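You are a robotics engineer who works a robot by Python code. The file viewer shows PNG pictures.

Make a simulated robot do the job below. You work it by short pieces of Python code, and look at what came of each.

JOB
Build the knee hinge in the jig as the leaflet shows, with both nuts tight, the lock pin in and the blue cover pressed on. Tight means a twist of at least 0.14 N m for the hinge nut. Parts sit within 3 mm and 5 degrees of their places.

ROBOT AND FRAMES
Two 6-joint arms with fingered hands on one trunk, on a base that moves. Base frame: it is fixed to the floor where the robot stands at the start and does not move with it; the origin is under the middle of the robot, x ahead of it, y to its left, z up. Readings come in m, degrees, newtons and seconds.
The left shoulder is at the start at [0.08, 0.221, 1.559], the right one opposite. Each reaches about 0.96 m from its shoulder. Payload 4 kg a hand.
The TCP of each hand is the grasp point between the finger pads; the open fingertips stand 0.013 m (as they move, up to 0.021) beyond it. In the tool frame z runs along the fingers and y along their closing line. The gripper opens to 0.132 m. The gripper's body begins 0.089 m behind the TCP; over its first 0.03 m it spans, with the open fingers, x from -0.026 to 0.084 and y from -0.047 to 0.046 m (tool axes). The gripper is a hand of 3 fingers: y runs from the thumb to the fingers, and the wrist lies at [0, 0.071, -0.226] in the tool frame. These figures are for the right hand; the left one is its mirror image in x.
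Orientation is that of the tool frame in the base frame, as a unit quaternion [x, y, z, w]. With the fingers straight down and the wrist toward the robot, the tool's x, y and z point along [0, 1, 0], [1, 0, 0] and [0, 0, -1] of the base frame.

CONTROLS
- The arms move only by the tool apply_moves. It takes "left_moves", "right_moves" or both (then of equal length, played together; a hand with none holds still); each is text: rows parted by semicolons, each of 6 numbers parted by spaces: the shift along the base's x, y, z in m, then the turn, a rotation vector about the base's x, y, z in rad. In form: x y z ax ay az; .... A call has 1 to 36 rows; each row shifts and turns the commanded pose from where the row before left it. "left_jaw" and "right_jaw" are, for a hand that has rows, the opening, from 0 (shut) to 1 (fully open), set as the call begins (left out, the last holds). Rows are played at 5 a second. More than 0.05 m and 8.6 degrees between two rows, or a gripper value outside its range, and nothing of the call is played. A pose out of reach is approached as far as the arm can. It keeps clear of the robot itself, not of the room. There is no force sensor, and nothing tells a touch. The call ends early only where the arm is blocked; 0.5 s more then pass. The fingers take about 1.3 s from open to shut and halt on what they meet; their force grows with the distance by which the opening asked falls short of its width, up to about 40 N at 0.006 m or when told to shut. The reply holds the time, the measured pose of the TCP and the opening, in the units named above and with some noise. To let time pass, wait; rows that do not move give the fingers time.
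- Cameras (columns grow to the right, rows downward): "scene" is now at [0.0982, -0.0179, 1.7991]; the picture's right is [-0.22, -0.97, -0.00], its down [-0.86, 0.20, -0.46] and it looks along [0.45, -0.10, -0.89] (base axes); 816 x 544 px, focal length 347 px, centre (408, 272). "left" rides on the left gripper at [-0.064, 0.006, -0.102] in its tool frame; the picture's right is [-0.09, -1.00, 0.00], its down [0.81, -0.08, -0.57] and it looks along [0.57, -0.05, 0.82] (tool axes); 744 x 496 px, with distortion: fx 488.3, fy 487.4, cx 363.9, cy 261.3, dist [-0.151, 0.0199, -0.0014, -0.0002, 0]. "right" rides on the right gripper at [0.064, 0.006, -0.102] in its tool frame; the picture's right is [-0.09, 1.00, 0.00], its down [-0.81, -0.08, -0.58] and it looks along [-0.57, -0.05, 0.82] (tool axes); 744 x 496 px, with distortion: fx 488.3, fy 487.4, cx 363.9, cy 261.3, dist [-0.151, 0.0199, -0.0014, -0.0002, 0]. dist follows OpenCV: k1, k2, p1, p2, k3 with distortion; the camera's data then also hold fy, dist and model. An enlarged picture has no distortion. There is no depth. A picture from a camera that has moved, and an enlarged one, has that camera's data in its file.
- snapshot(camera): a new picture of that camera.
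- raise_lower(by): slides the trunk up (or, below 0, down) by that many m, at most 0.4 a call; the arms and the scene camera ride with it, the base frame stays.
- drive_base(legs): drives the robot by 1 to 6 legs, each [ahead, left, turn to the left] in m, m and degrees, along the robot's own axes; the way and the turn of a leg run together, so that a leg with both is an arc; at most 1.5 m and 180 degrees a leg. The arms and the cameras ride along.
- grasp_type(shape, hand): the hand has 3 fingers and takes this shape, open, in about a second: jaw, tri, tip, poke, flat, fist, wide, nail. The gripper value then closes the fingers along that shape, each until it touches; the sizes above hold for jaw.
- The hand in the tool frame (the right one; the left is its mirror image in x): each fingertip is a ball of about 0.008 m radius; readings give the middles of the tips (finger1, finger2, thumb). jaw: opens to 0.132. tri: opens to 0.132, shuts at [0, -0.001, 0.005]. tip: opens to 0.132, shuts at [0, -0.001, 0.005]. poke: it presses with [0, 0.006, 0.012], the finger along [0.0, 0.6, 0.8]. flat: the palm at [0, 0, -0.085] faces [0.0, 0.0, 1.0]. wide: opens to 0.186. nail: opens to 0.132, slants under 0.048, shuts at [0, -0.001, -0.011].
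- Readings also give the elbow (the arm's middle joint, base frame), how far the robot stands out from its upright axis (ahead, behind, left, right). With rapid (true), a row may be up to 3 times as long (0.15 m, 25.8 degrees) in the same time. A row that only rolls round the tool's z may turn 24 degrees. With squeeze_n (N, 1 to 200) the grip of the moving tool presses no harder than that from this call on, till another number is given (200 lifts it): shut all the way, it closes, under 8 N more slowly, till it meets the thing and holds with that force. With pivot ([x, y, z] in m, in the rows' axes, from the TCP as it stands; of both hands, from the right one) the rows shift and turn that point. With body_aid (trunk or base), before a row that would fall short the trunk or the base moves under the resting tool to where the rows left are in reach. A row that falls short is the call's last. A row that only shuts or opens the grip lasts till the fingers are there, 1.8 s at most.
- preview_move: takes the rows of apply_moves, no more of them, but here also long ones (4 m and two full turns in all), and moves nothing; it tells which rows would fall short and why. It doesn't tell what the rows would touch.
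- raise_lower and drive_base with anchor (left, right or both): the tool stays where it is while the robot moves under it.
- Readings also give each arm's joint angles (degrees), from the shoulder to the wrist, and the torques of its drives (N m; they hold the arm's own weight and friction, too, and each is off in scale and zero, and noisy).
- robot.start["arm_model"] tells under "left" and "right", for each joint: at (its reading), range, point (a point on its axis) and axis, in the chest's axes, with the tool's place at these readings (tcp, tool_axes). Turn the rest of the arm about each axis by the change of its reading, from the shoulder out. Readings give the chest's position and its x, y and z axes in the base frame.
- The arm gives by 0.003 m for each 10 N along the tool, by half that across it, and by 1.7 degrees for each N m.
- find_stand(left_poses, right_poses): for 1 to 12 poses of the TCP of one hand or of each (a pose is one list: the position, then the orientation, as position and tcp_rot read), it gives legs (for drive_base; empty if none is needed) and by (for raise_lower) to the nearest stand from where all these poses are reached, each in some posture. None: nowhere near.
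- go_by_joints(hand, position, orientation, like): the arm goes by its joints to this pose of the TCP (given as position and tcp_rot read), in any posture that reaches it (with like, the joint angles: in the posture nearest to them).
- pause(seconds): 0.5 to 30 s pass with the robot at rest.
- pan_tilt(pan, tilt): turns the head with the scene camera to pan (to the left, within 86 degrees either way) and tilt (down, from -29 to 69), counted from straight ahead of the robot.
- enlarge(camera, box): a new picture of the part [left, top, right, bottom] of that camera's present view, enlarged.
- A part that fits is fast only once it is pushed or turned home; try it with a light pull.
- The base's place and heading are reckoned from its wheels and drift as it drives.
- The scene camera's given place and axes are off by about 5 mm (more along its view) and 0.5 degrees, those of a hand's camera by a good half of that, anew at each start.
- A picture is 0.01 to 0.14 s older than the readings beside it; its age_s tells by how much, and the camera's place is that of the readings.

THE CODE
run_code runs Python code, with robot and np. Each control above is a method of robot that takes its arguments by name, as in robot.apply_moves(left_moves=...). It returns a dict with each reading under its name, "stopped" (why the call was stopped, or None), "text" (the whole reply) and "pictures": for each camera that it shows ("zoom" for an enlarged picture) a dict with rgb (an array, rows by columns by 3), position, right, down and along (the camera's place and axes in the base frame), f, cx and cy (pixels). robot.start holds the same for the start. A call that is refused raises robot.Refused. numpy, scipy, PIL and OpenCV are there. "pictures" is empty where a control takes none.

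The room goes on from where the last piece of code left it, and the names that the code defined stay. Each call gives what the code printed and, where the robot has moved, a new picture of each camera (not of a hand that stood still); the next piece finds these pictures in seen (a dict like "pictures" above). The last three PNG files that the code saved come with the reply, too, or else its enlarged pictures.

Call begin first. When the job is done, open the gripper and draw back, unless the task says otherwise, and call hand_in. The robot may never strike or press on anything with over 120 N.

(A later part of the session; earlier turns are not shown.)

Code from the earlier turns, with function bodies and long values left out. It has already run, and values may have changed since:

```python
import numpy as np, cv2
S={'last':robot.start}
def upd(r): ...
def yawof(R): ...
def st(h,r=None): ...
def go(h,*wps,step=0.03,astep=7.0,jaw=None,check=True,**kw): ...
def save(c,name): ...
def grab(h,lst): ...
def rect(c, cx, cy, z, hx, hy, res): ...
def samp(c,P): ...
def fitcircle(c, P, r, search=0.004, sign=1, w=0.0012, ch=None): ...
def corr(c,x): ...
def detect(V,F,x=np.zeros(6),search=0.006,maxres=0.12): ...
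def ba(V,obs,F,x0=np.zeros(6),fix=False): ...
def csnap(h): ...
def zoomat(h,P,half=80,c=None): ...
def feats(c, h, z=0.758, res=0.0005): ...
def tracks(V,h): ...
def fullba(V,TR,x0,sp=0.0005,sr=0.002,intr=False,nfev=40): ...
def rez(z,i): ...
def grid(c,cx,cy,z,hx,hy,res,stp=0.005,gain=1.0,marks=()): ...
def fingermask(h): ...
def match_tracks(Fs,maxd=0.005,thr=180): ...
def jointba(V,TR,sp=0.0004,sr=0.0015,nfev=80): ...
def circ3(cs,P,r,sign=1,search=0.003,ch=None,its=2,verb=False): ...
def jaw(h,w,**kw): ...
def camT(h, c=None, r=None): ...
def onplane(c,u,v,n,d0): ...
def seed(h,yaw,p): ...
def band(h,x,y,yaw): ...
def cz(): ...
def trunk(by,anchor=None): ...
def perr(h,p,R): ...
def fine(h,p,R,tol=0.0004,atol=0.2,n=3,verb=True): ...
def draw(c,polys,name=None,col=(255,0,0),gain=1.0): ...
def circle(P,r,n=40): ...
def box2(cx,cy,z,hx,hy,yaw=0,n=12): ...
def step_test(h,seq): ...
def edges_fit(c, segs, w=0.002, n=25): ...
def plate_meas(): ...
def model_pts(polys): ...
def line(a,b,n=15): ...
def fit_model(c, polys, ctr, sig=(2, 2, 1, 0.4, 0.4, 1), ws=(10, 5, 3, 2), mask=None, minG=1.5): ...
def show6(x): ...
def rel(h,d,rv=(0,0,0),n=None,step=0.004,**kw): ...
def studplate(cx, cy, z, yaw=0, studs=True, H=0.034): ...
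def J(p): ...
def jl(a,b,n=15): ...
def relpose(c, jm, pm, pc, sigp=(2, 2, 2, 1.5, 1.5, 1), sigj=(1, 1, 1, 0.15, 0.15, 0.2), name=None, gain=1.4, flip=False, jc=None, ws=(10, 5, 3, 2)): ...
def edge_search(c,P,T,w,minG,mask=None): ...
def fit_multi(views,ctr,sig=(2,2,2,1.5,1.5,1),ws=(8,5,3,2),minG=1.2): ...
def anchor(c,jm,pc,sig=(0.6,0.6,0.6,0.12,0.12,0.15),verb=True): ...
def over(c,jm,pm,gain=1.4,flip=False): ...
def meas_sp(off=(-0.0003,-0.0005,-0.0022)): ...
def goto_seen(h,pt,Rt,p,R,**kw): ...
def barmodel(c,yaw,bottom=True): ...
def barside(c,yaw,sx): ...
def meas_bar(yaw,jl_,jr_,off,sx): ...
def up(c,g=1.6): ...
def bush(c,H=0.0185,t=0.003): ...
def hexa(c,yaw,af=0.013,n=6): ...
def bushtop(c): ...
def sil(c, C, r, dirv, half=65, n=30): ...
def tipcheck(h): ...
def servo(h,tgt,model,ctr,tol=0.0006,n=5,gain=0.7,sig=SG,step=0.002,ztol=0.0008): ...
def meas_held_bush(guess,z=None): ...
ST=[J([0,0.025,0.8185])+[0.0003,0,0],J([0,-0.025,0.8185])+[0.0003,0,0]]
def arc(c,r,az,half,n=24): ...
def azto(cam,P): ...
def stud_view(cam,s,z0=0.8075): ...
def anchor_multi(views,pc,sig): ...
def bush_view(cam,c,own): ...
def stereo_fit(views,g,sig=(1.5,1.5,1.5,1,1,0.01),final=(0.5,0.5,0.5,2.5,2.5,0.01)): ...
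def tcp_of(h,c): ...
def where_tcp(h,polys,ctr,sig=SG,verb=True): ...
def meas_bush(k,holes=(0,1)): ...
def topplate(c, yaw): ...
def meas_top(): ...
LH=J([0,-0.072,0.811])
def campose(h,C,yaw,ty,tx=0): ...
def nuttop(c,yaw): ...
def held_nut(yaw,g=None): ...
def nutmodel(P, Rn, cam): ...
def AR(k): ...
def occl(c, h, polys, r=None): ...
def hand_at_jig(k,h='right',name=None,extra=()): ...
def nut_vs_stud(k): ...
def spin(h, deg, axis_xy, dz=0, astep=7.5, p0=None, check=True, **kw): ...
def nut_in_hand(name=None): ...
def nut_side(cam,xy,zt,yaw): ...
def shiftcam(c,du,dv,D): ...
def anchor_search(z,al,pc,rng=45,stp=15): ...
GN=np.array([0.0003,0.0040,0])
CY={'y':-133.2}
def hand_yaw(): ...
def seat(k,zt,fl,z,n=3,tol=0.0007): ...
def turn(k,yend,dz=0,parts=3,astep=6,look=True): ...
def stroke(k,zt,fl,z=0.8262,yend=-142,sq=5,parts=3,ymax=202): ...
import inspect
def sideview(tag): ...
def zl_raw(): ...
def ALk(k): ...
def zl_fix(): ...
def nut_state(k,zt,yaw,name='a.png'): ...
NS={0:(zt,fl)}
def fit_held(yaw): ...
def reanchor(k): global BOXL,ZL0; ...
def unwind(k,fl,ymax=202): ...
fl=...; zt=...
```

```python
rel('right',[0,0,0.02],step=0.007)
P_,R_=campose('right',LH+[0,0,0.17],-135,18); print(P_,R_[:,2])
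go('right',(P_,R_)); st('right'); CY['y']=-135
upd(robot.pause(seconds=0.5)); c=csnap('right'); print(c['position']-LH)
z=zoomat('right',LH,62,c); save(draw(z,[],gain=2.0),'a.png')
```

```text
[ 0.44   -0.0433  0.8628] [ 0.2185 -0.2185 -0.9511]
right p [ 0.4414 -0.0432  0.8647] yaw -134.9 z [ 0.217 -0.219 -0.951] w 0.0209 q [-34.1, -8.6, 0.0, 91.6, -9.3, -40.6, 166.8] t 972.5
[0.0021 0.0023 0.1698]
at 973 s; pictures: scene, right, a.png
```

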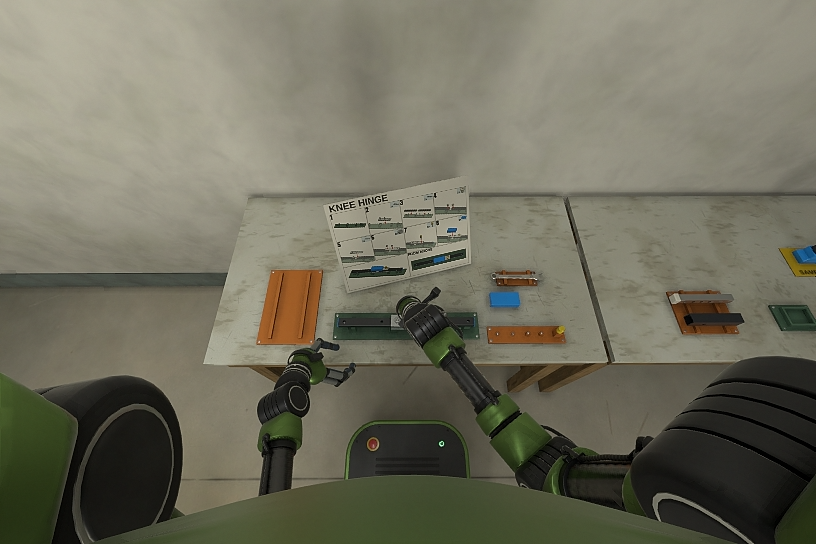

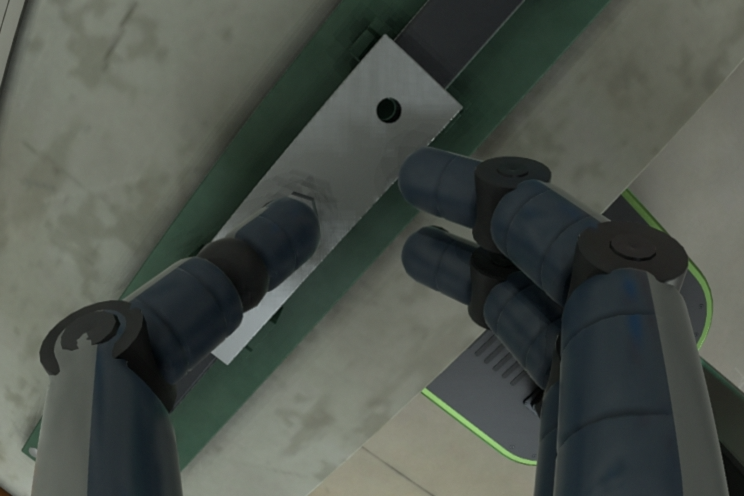

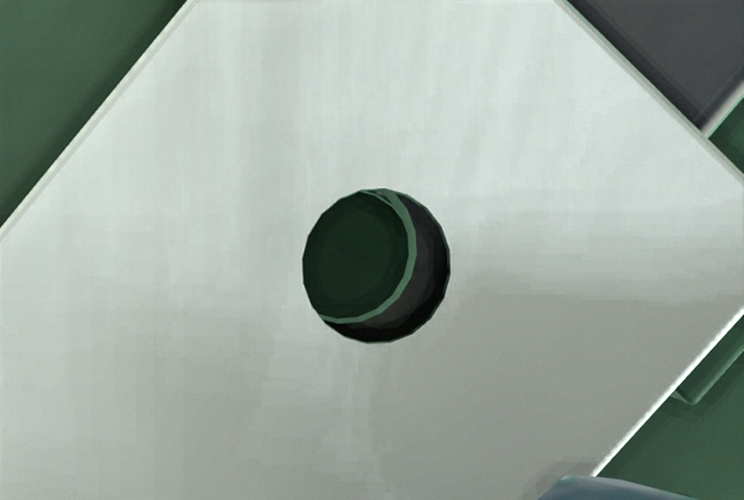

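```python
def lock_view(name='a.png',h='right'):
    upd(robot.pause(seconds=0.5)); c=csnap(h); z=zoomat(h,LH,62,c)
    m=[circle(LH,0.0042,60)]; x,tf,info=fit_multi([(z,m)],LH,sig=(2,2,0.01,0.01,0.01,0.01),ws=(16,10,7,5,3,2)); top=LH+x[:3]
    ims=[]
    g=dict(z); g['rgb']=(255*(np.asarray(z['rgb'])/255.)**0.5*1.3).clip(0,255).astype(np.uint8)
    for zz in (0.811,0.804,0.788):
        ims.append(grid(g,top[0],top[1],zz,0.0065,0.0065,0.000026,stp=0.002,marks=[(top[0],top[1],0.0042)]))
    save(np.hstack(ims),name); print('top hole',top,info['inl'],'cam',z['position']-top); return z,top
z,top=lock_view()
```

```text
top hole [ 0.4552 -0.0706  0.811 ] 0.46 cam [0.0026 0.0022 0.1724]
at 974 s; pictures: scene, a.png
```

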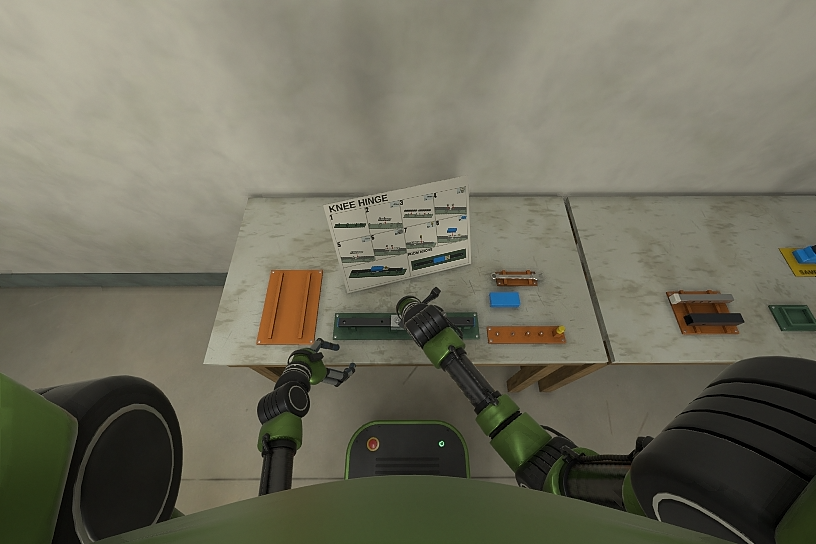

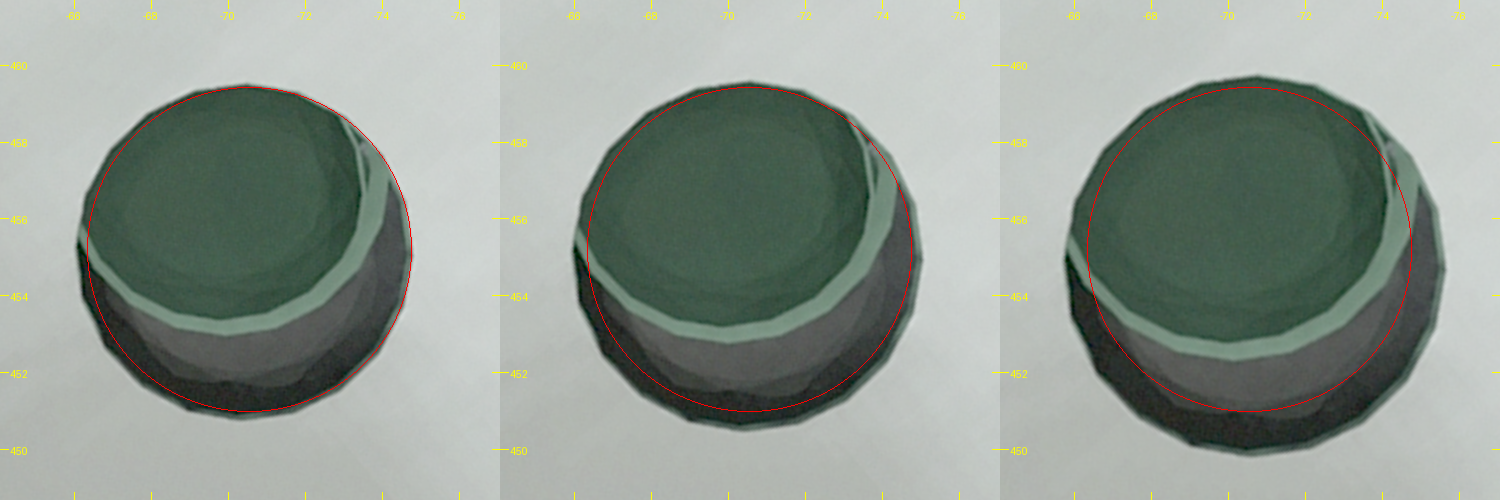

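```python
c=csnap('right')
save(np.hstack([grid(c,0.456,-0.06,0.804,0.04,0.06,0.00016,stp=0.01,gain=2.0),grid(c,0.456,-0.06,0.788,0.04,0.06,0.00016,stp=0.01,gain=2.0)]),'a.png')
zl=zoomat('left',J([0,-0.06,0.80]),75); save(up(zl,1.8),'b.png')
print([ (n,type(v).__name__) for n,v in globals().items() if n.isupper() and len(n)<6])
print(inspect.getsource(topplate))
```

```text
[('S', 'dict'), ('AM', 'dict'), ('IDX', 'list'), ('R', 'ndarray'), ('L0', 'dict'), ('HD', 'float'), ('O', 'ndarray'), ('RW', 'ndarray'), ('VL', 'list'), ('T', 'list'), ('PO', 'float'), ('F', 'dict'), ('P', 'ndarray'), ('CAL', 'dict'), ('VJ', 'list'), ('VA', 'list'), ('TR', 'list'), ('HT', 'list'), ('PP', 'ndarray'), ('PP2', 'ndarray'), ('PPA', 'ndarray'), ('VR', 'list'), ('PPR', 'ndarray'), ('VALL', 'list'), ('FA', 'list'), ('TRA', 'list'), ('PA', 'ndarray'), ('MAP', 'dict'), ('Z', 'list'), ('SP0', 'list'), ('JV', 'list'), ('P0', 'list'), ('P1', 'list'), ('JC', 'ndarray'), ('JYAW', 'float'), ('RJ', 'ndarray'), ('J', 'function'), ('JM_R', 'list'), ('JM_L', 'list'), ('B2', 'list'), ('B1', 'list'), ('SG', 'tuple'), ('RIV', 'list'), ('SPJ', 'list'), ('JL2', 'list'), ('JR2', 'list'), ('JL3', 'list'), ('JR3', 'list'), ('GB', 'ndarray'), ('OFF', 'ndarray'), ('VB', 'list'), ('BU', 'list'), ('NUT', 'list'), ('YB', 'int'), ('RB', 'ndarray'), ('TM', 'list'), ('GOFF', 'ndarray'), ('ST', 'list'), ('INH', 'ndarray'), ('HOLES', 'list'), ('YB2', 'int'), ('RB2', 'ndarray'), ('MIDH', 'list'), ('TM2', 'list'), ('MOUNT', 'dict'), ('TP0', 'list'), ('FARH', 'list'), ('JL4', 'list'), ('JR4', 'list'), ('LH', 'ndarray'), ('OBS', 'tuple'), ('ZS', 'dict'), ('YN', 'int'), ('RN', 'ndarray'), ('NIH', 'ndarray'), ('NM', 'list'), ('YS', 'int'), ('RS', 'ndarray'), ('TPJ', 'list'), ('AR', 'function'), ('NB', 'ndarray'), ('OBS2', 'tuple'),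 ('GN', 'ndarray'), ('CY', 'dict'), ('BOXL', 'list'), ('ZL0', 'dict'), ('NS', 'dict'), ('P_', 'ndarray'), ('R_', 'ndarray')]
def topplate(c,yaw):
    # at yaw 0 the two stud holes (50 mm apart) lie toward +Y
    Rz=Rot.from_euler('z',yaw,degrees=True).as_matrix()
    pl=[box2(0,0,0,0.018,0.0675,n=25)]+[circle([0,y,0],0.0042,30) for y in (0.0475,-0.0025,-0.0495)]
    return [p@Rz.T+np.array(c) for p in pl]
at 974 s; pictures: a.png, b.png
```

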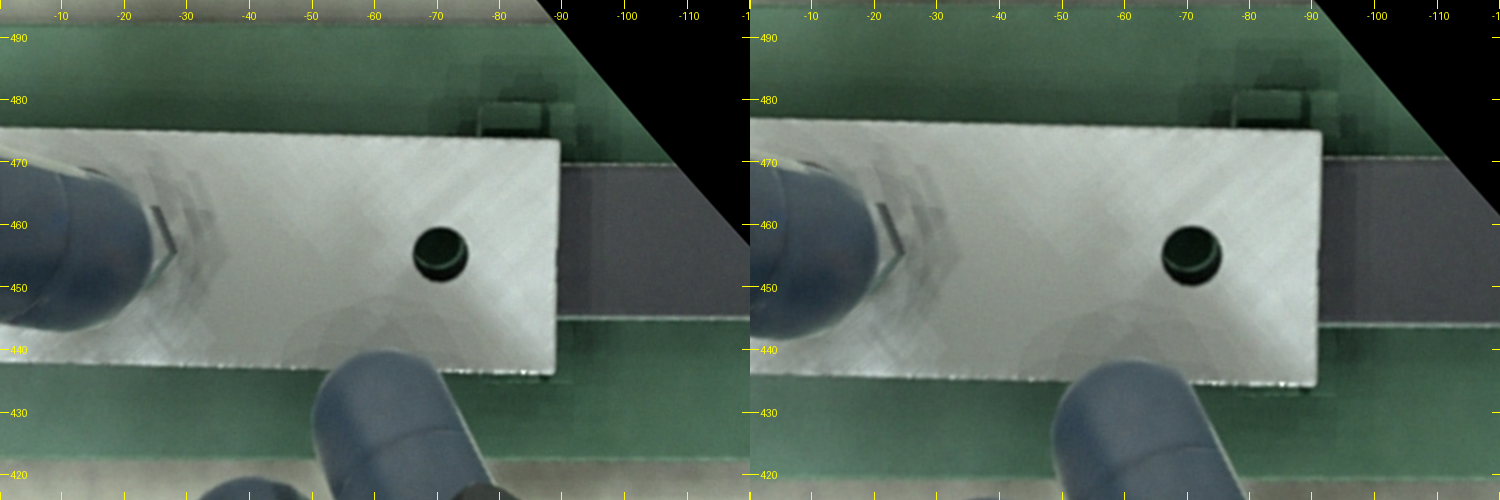

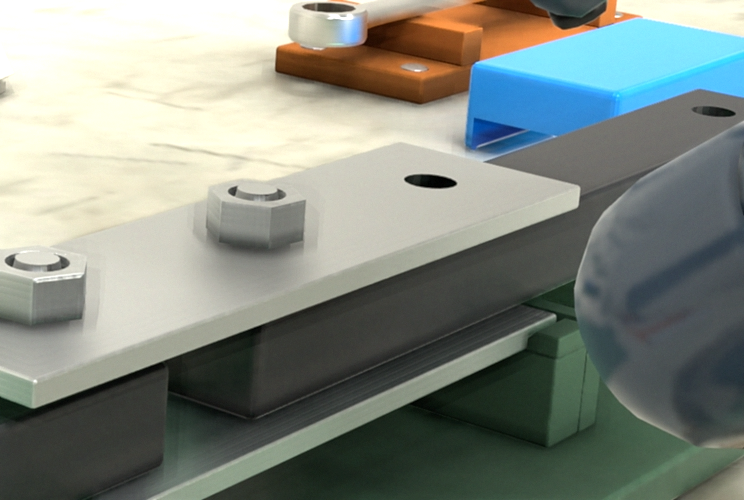

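```python
def plate_left(name=None):
    upd(robot.pause(seconds=0.5)); z,inf=zl_fix(); ctr=J([0.0002,-0.0227,0.811])
    m=[circle(J([0.0002,-0.072,0.811]),0.00435,40)]; x,tf,i1=fit_multi([(z,m)],m[0].mean(0),sig=(2,0.01,0.01,0.01,0.01,0.01),ws=(6,4,3,2,1.5),minG=0.8)
    m2=[line(J([-0.0178,0.0448,0.811]),J([0.018,0.0448,0.811]),15),line(J([0.0182,0.0448,0.811]),J([0.0182,0.036,0.811]),8),line(J([-0.0178,0.0448,0.807]),J([-0.0178,0.0448,0.811]),10),line(J([-0.0178,0.0448,0.807]),J([-0.0178,0.02,0.807]),15)]
    x2,tf2,i2=fit_multi([(z,m2)],J([0,0.04,0.811]),sig=(1,1,0.01,0.01,0.01,0.5),ws=(5,3,2,1.5),minG=0.8)
    print(inf,'lock hole dx %.2f'%(x[0]*1000),i1['inl'],'left end',(x2[:2]*1000).round(2),i2['inl'])
    if name: save(over(z,tf2(m2),tf(m),1.5,flip=True),name)
    return x[0]
dx0=plate_left('b.png')
go('right',([0.456,-0.04,0.845],-140)); 
p,R=tcp_of('right',csnap('right')); CY['y']=-140; spin('right',180-hand_yaw(),p[:2],p0=p,astep=8.4)
if S['ok']:
    CY['y']=180; jaw('right',0.05)
    go('right',([0.456,-0.05,0.83],180),step=0.005); p,R,c=hand_at_jig(1,name='a.png'); print(p,yawof(R),R[:,2])
```

```text
(2, -1, 0.99) lock hole dx -1.24 1.0 left end [1.08 0.11] 0.91
 cam fix mm [-0.68 -1.31 -0.35] deg [-0.01 -0.22 -0.35] 280 0.72
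[ 0.4566 -0.0492  0.8307] -179.5699971710419 [ 0.0008 -0.0048 -1.    ]
at 987 s; pictures: scene, right, b.png, a.png
```

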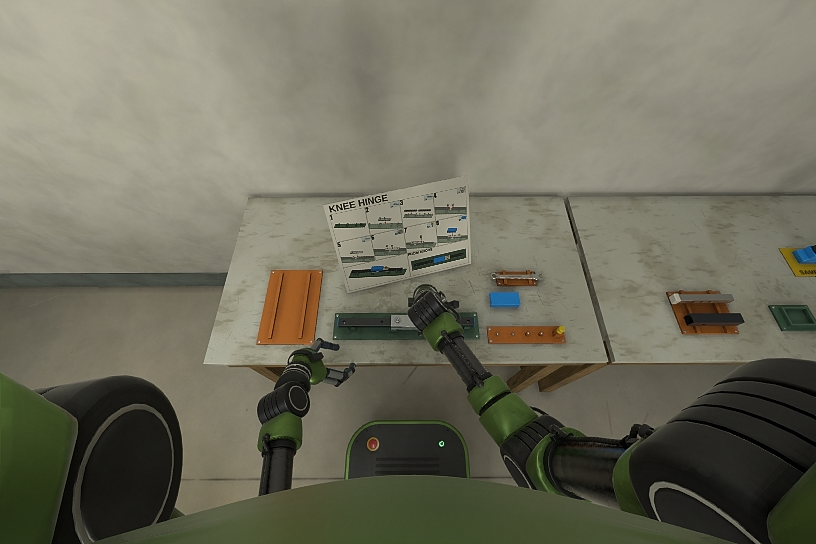

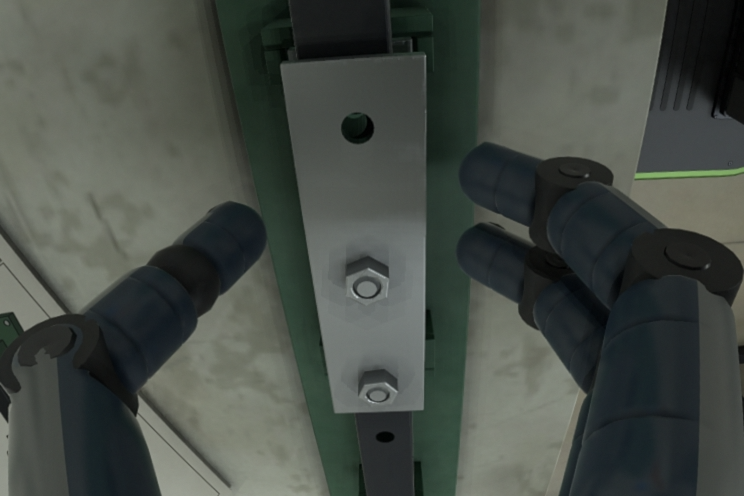

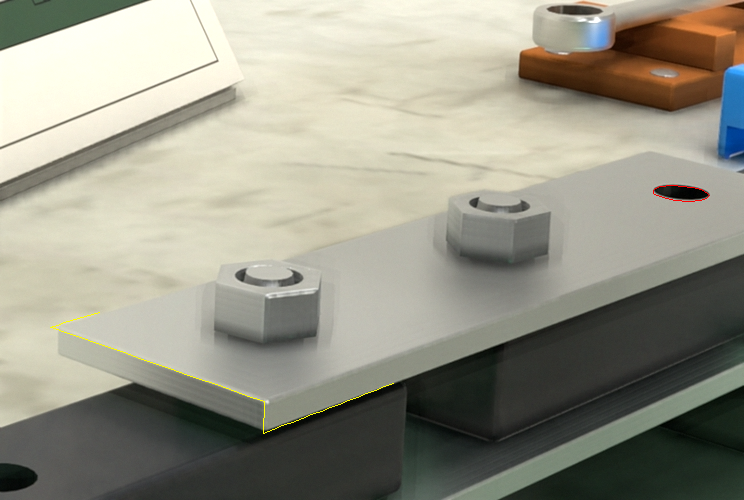

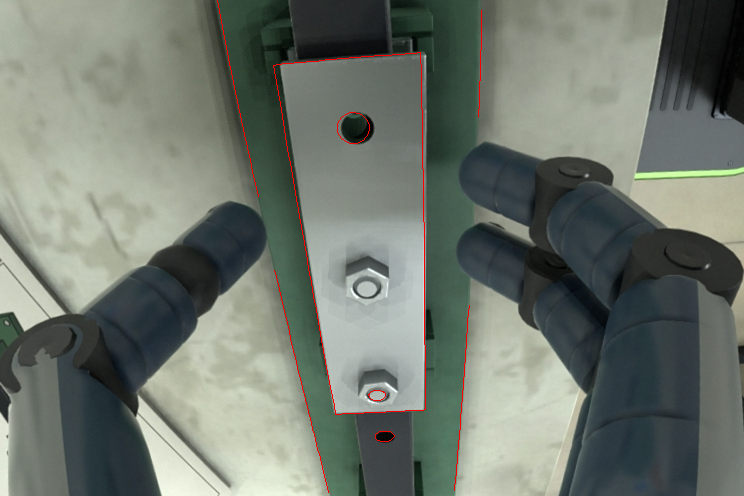

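```python
rel('right',[0.002,-0.004,0.8148-p[2]],step=0.003)
def plate_vs_bar(name='a.png',h='right'):
    upd(robot.pause(seconds=0.5)); c=csnap(h); z=zoomat(h,J([0,-0.078,0.811]),125,c)
    hole=[circle(LH,0.00435,50)]
    x,tf,i1=fit_multi([(z,hole)],LH,sig=(2,2,0.01,0.01,0.01,0.01),ws=(12,8,5,3,2)); top=LH+x[:3]
    pl=[line(top+[s*0.018,0.012,0],top+[s*0.018,-0.017,0],25) for s in (1,-1)]
    x1,tf1,i2=fit_multi([(z,pl)],top,sig=(1,0.01,0.5,0.01,0.01,1.5),ws=(8,5,3,2),minG=0.8)
    bar=[line(J([s*0.0123,-0.092,0.804]),J([s*0.0123,-0.11,0.804]),25) for s in (1,-1)]
    x2,tf2,i3=fit_multi([(z,bar)],J([0,-0.095,0.804]),sig=(2,0.01,0.5,0.01,0.01,0.2),ws=(12,8,5,3,2),minG=0.8)
    bx=J([0,-0.072,0.804])[0]+x2[0]
    print('hole - bar mm %.2f, by edges %.2f, plate yaw %.2f'%((top[0]-bx)*1000,(top[0]+x1[0]-bx)*1000,np.degrees(x1[5])),i1['inl'],i2['inl'],i3['inl'],i3['n'])
    if name: save(np.hstack([draw(z,[],gain=1.8),over(z,tf2(bar),tf(hole)+tf1(pl),1.8)]),name)
    return top[0]-bx
d=plate_vs_bar()
```

```text
hole - bar mm -2.03, by edges -2.03, plate yaw -1.22 1.0 0.94 0.9 10
at 989 s; pictures: scene, right, a.png
```

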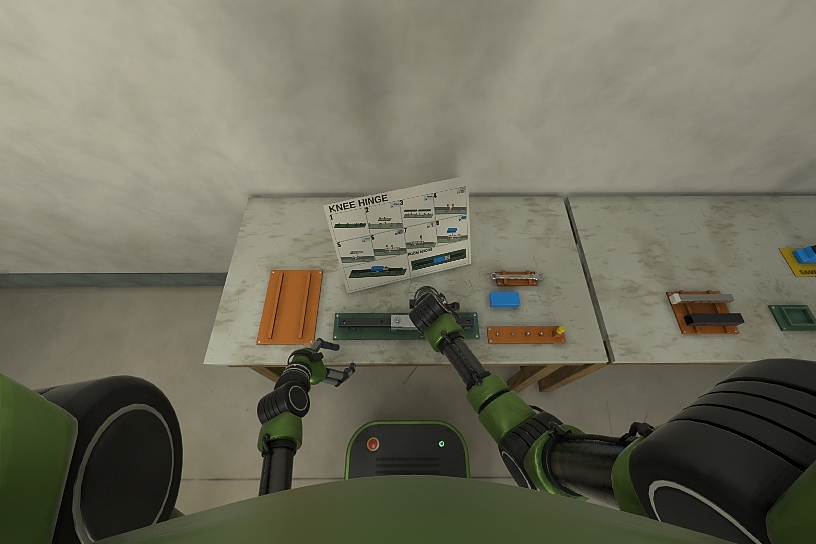

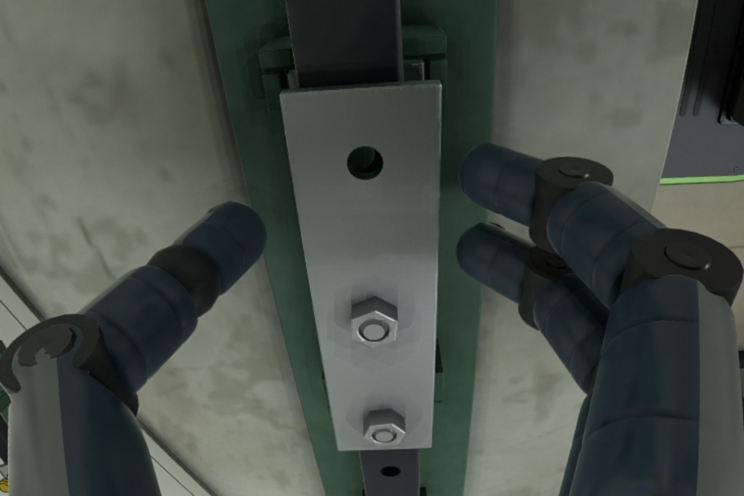

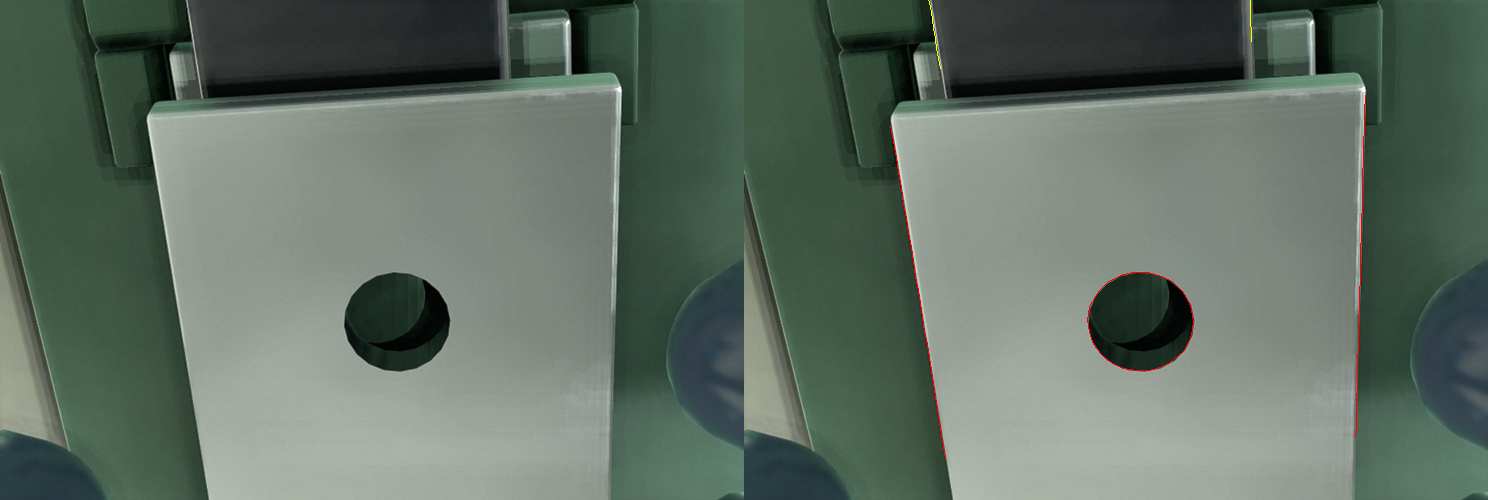

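```python
def plate_vs_bar(name='a.png',h='right'):
    upd(robot.pause(seconds=0.5)); c=csnap(h); z=zoomat(h,J([0,-0.088,0.811]),150,c)
    hole=[circle(LH,0.00435,50)]
    x,tf,i1=fit_multi([(z,hole)],LH,sig=(2,2,0.01,0.01,0.01,0.01),ws=(12,8,5,3,2)); top=LH+x[:3]
    pl=[line(top+[s*0.018,0.005,0],top+[s*0.018,-0.017,0],25) for s in (1,-1)]
    x1,tf1,i2=fit_multi([(z,pl)],top,sig=(1,0.01,0.5,0.01,0.01,1.5),ws=(8,5,3,2),minG=0.8)
    bar=[line(J([s*0.0123,-0.091,0.804]),J([s*0.0123,-0.104,0.804]),25) for s in (1,-1)]
    x2,tf2,i3=fit_multi([(z,bar)],J([0,-0.095,0.804]),sig=(2,0.01,0.5,0.01,0.01,0.2),ws=(12,8,5,3,2),minG=0.8)
    bx=J([0,-0.072,0.804])[0]+x2[0]
    print('hole - bar mm %.2f, by edges %.2f, plate yaw %.2f'%((top[0]-bx)*1000,(top[0]+x1[0]-bx)*1000,np.degrees(x1[5])),i1['inl'],i2['inl'],i3['inl'],i3['n'])
    if name: save(np.hstack([draw(z,[],gain=1.8),over(z,tf2(bar),tf(hole)+tf1(pl),1.8)]),name)
    return top[0]-bx
rel('right',[0.0025,0,0],n=4); d=plate_vs_bar()
for i in range(10):
    if d>-0.00045: break
    rel('right',[0.0007 if d<-0.0013 else 0.0003,0,0],n=3); d=plate_vs_bar()
```

```text
hole - bar mm -2.02, by edges -2.00, plate yaw -1.23 1.0 1.0 0.98 48
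hole - bar mm -2.05, by edges -2.04, plate yaw -1.21 1.0 0.9 1.0 48
hole - bar mm -2.00, by edges -1.99, plate yaw -1.28 1.0 0.92 1.0 48
hole - bar mm -1.89, by edges -1.87, plate yaw -1.17 1.0 0.9 1.0 48
hole - bar mm -1.19, by edges -1.17, plate yaw -0.42 1.0 0.88 1.0 48
hole - bar mm -1.16, by edges -1.14, plate yaw -0.42 1.0 0.9 1.0 48
hole - bar mm -0.48, by edges -0.46, plate yaw 0.06 1.0 0.9 1.0 48
hole - bar mm -0.48, by edges -0.46, plate yaw 0.09 1.0 0.92 1.0 48
hole - bar mm 0.22, by edges 0.25, plate yaw 0.58 1.0 0.92 1.0 48
at 1001 s; pictures: scene, right, a.png
```

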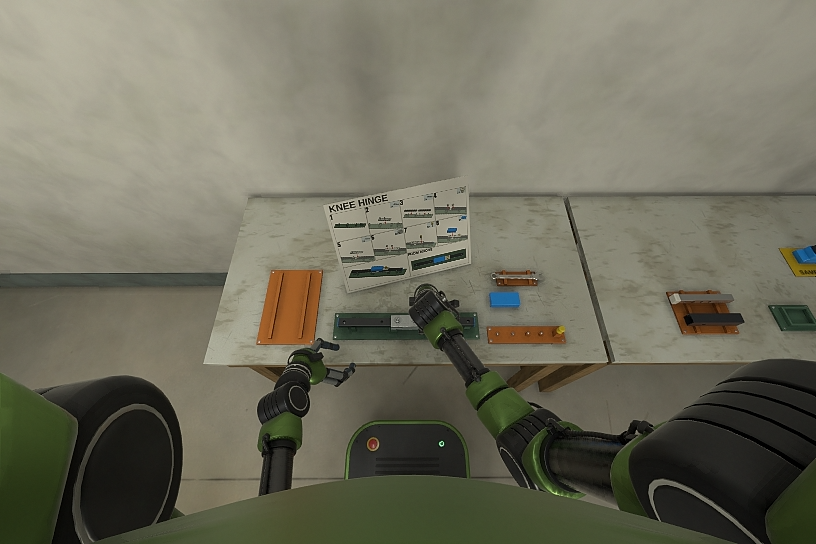

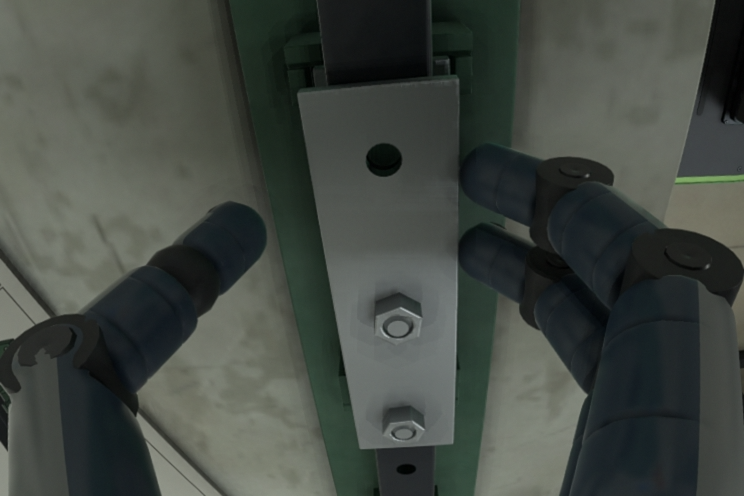

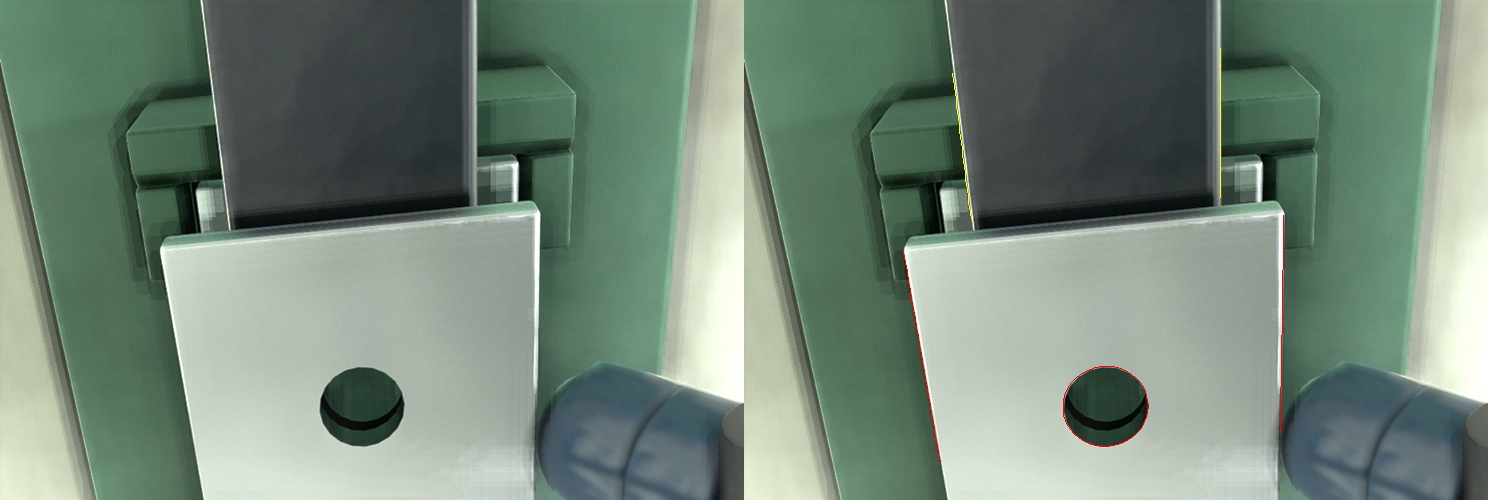

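```python
rel('right',[-0.005,0,0],n=4); rel('right',[0,0,0.04],step=0.008)
P_,R_=campose('right',LH+[0,0,0.17],180,18); go('right',(P_,R_))
c=csnap('right'); e=LH+[0.0005,0,0.17]-c['position']; rel('right',[e[0],e[1],0],n=3)
z,top=lock_view()
```

```text
top hole [ 0.4564 -0.0705  0.811 ] 0.53 cam [ 0.     -0.0002  0.1697]
at 1005 s; pictures: scene, right, a.png
```

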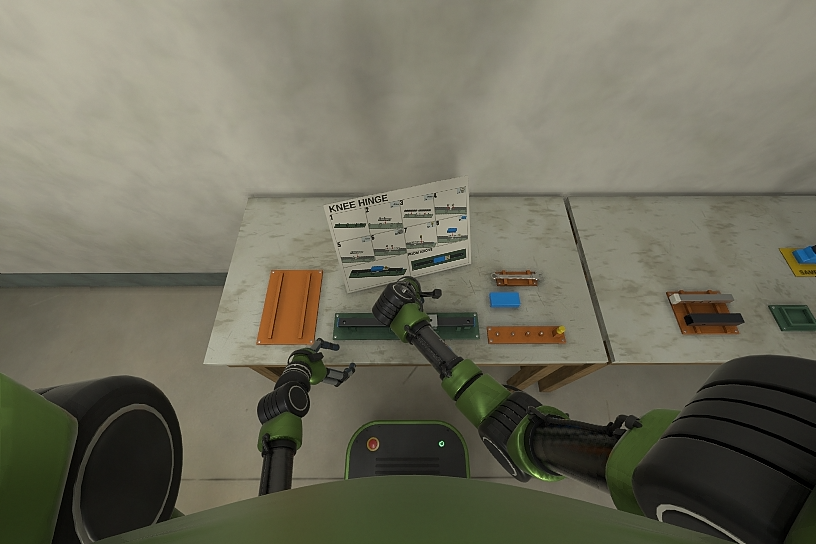

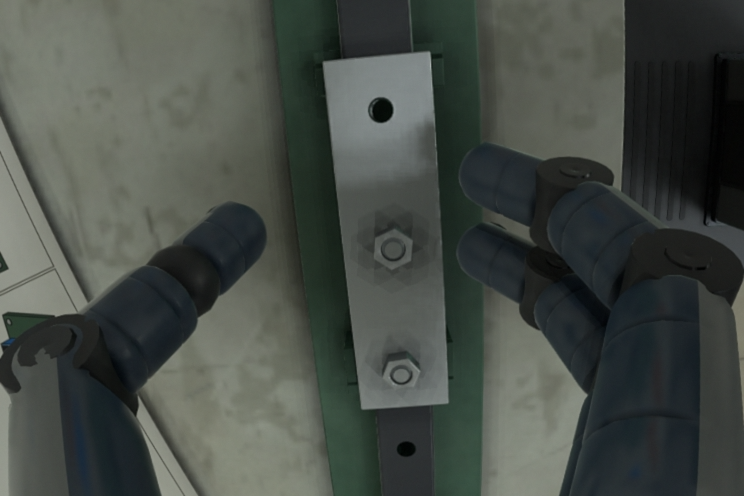

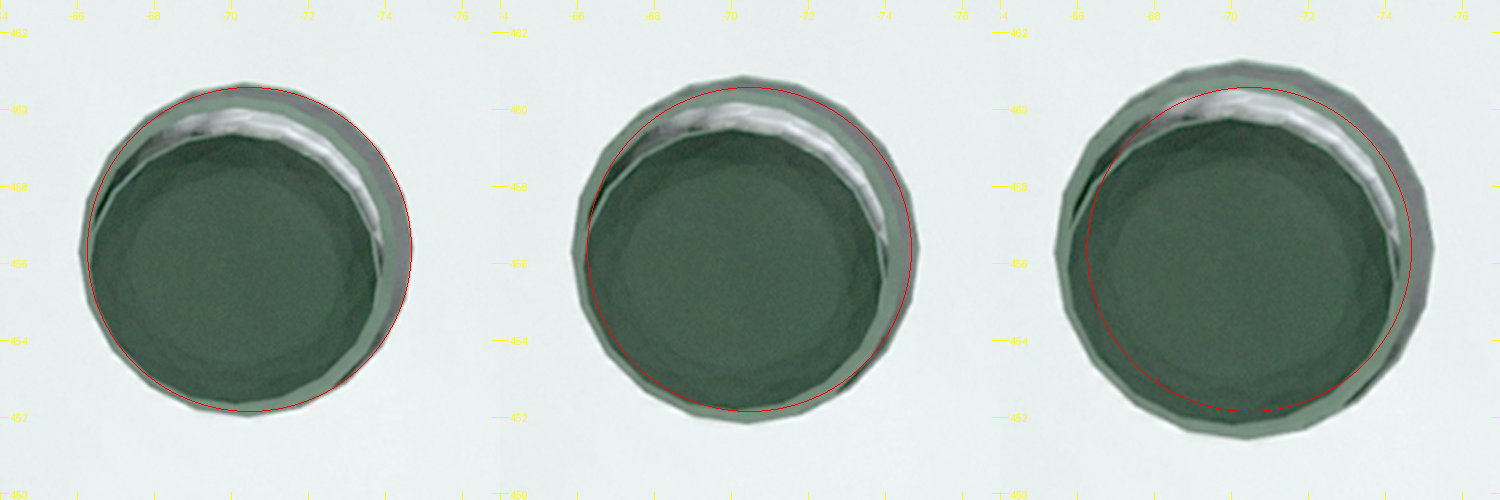

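```python
go('right',([0.456,-0.054,0.84],180),step=0.01); p,R,c=hand_at_jig(1); 
rel('right',[0.4525-p[0],-0.058-p[1],0],n=3); rel('right',[0,0,0.8148-p[2]],step=0.004); d=plate_vs_bar()
for i in range(12):
    if d<-0.00015: break
    rel('right',[-0.0004,0,0],n=3); d=plate_vs_bar()
```

```text
cam fix mm [ 0.57  0.92 -0.33] deg [-0.02 -0.1   0.05] 287 0.84
hole - bar mm 0.34, by edges 0.27, plate yaw 0.66 1.0 1.0 0.92 48
hole - bar mm 0.34, by edges 0.27, plate yaw 0.65 1.0 1.0 0.92 48
hole - bar mm 0.49, by edges 0.41, plate yaw 0.64 1.0 1.0 0.94 48
hole - bar mm 0.34, by edges 0.27, plate yaw 0.67 1.0 1.0 0.88 48
hole - bar mm 0.40, by edges 0.47, plate yaw 0.54 1.0 1.0 0.98 48
hole - bar mm 0.40, by edges 0.47, plate yaw 0.56 1.0 1.0 0.94 48
hole - bar mm 0.25, by edges 0.22, plate yaw 0.54 1.0 1.0 0.92 48
hole - bar mm 0.20, by edges 0.21, plate yaw 0.29 1.0 1.0 0.9 48
hole - bar mm 0.48, by edges 0.50, plate yaw 0.28 1.0 0.96 0.83 48
hole - bar mm 0.48, by edges 0.50, plate yaw 0.28 1.0 0.96 0.88 48
hole - bar mm -0.17, by edges -0.09, plate yaw 0.11 1.0 1.0 0.88 48
at 1023 s; pictures: scene, right, a.png
```

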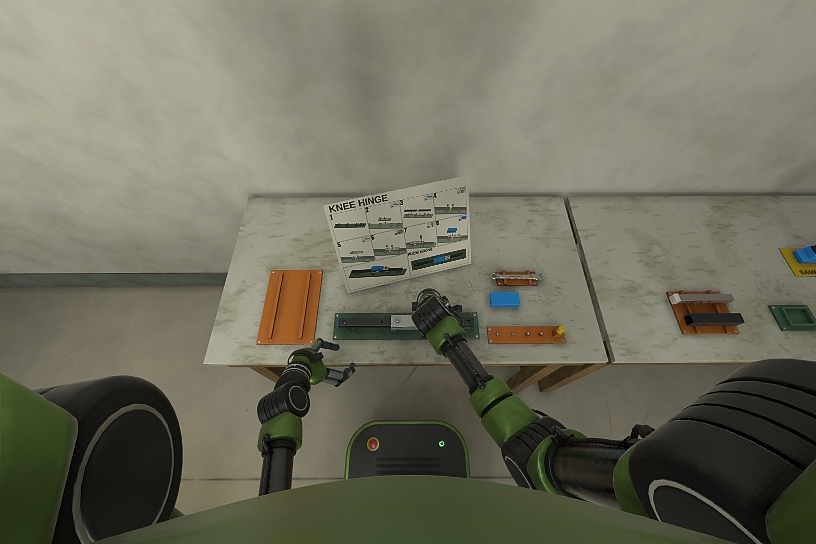

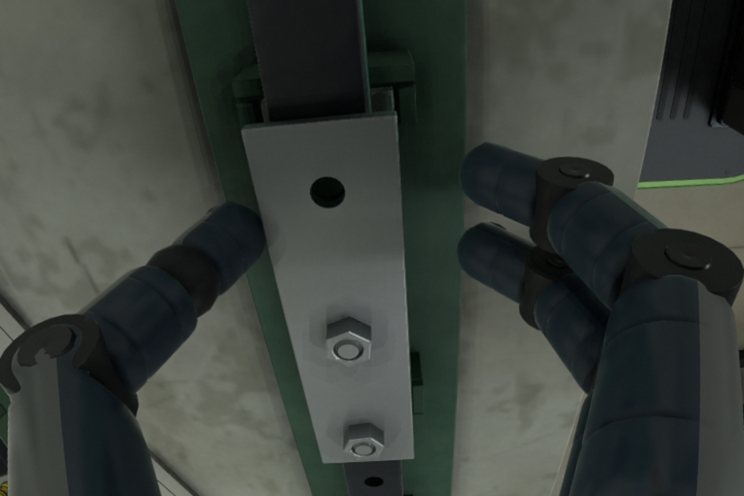

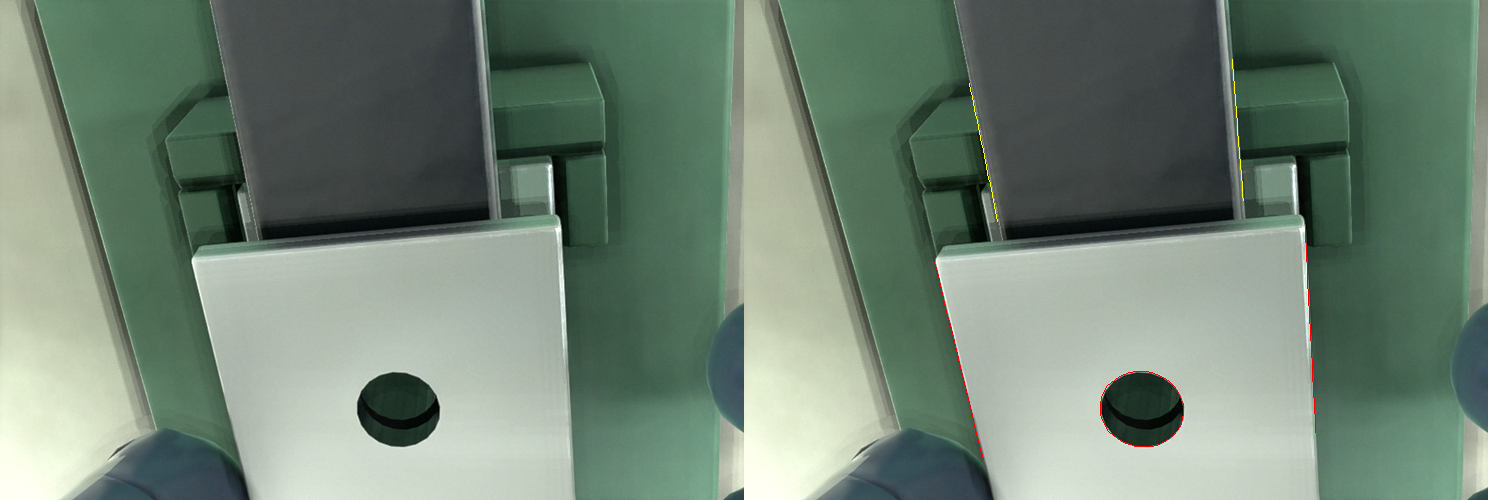

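```python
def lock_check():
    P_,R_=campose('right',LH+[0,0,0.17],180,18); go('right',(P_,R_))
    if not S['ok']: return
    c=csnap('right'); e=LH+[0.0003,0,0.17]-c['position']; rel('right',[e[0],e[1],0],n=3); CY['y']=180
    return lock_view()
rel('right',[0.005,0,0],n=4); rel('right',[0,0,0.04],step=0.008)
z,top=lock_check()
```

```text
top hole [ 0.4561 -0.0709  0.811 ] 0.46 cam [-0.      0.0005  0.1689]
at 1028 s; pictures: scene, right, a.png
```

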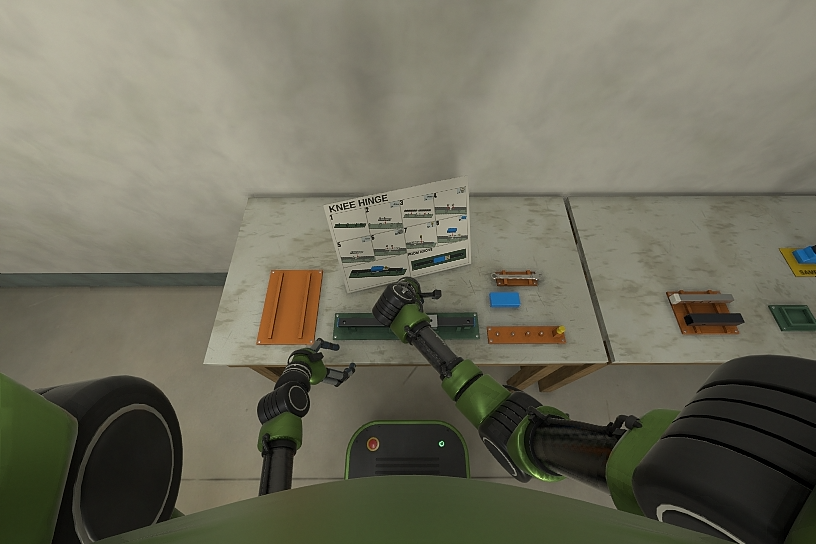

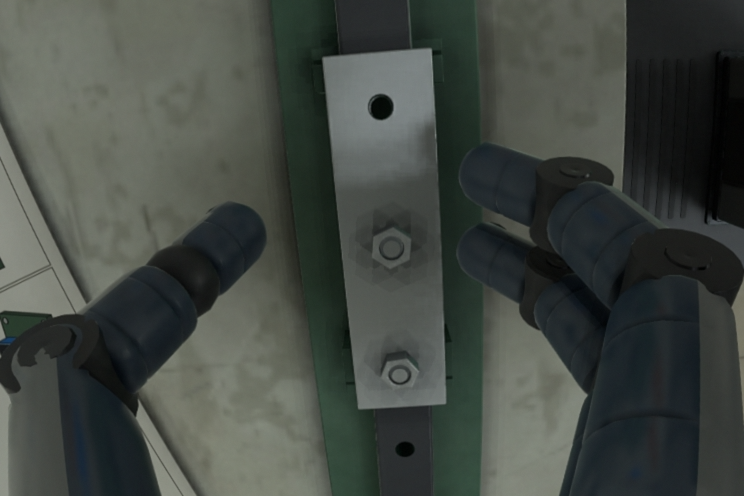

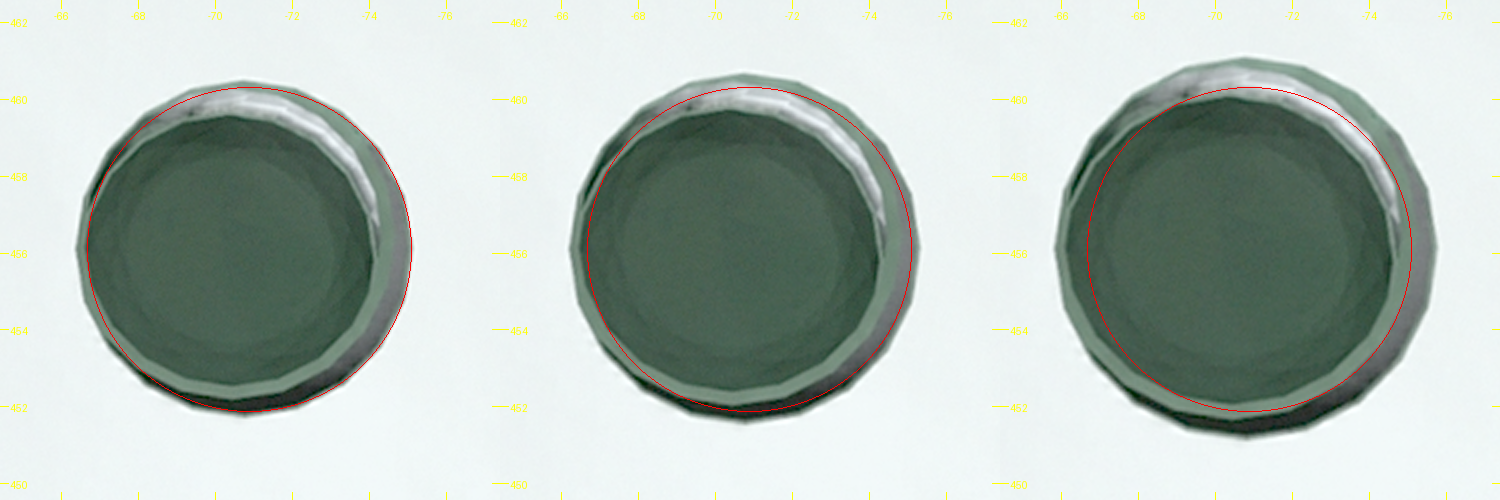

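```python
go('right',(ST[1]+[0.004,0,0.022],180),step=0.01); jaw('right',0.02); CY['y']=180
zt,fl=NS[1]
zt,fl=stroke(1,zt,fl,z=0.8266,yend=-50,ymax=202); NS[1]=(zt,fl); plate_left()
```

```text
cam fix mm [ 0.05 -0.33 -1.07] deg [-0.02 -0.25 -0.07] 295 0.91
  seat err [ -1.1    1.12 -15.66] tilt [ 0.001 -0.003]
 cam fix mm [ 0.29 -0.35 -0.37] deg [ 0.03 -0.28 -0.03] 285 0.87
  seat err [-0.37 -0.72  0.21] tilt [ 0.001 -0.004]
 cam fix mm [ 0.68 -0.95 -0.47] deg [ 0.03 -0.31  0.01] 290 0.86
  seat err [ 0.08 -0.01 -0.09] tilt [ 0.001 -0.004]
0.003 [[0.0117, 0.0077, 0.0036], [-0.0123, 0.0069, 0.0039], [-0.0003, -0.0073, 0.0015]]
  yaw 98 z 0.8267 0.0023 [[0.0115, 0.0057, 0.0033], [-0.0117, 0.0072, 0.0044], [0.0002, -0.0055, 0.0017]] [0.13, 9.6, -0.41, 5.26, -0.26, -0.96, -0.06]
  yaw 24 z 0.8275 0.0025 [[0.0115, 0.0057, 0.0033], [-0.0117, 0.0077, 0.0042], [0.0002, -0.0055, 0.0017]] [-1.0, 10.96, -0.59, 4.61, 0.32, -1.23, 0.02]
  yaw -50 z 0.8264 0.0018 [[0.0116, 0.0045, 0.0031], [-0.0124, 0.0043, 0.0041], [0.0002, -0.0055, 0.0017]] [-0.5, 8.28, -0.35, 5.34, 0.16, -0.86, 0.32]
(-2, 0, 0.98) nut top z 0.8173 gap mm -0.21 flats at 51.3 score 0.86
(-2, 0, 0.98) lock hole dx 0.26 1.0 left end [0.49 0.03] 0.91
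at 1053 s; pictures: scene, right, b.png, c.png, a.png
```

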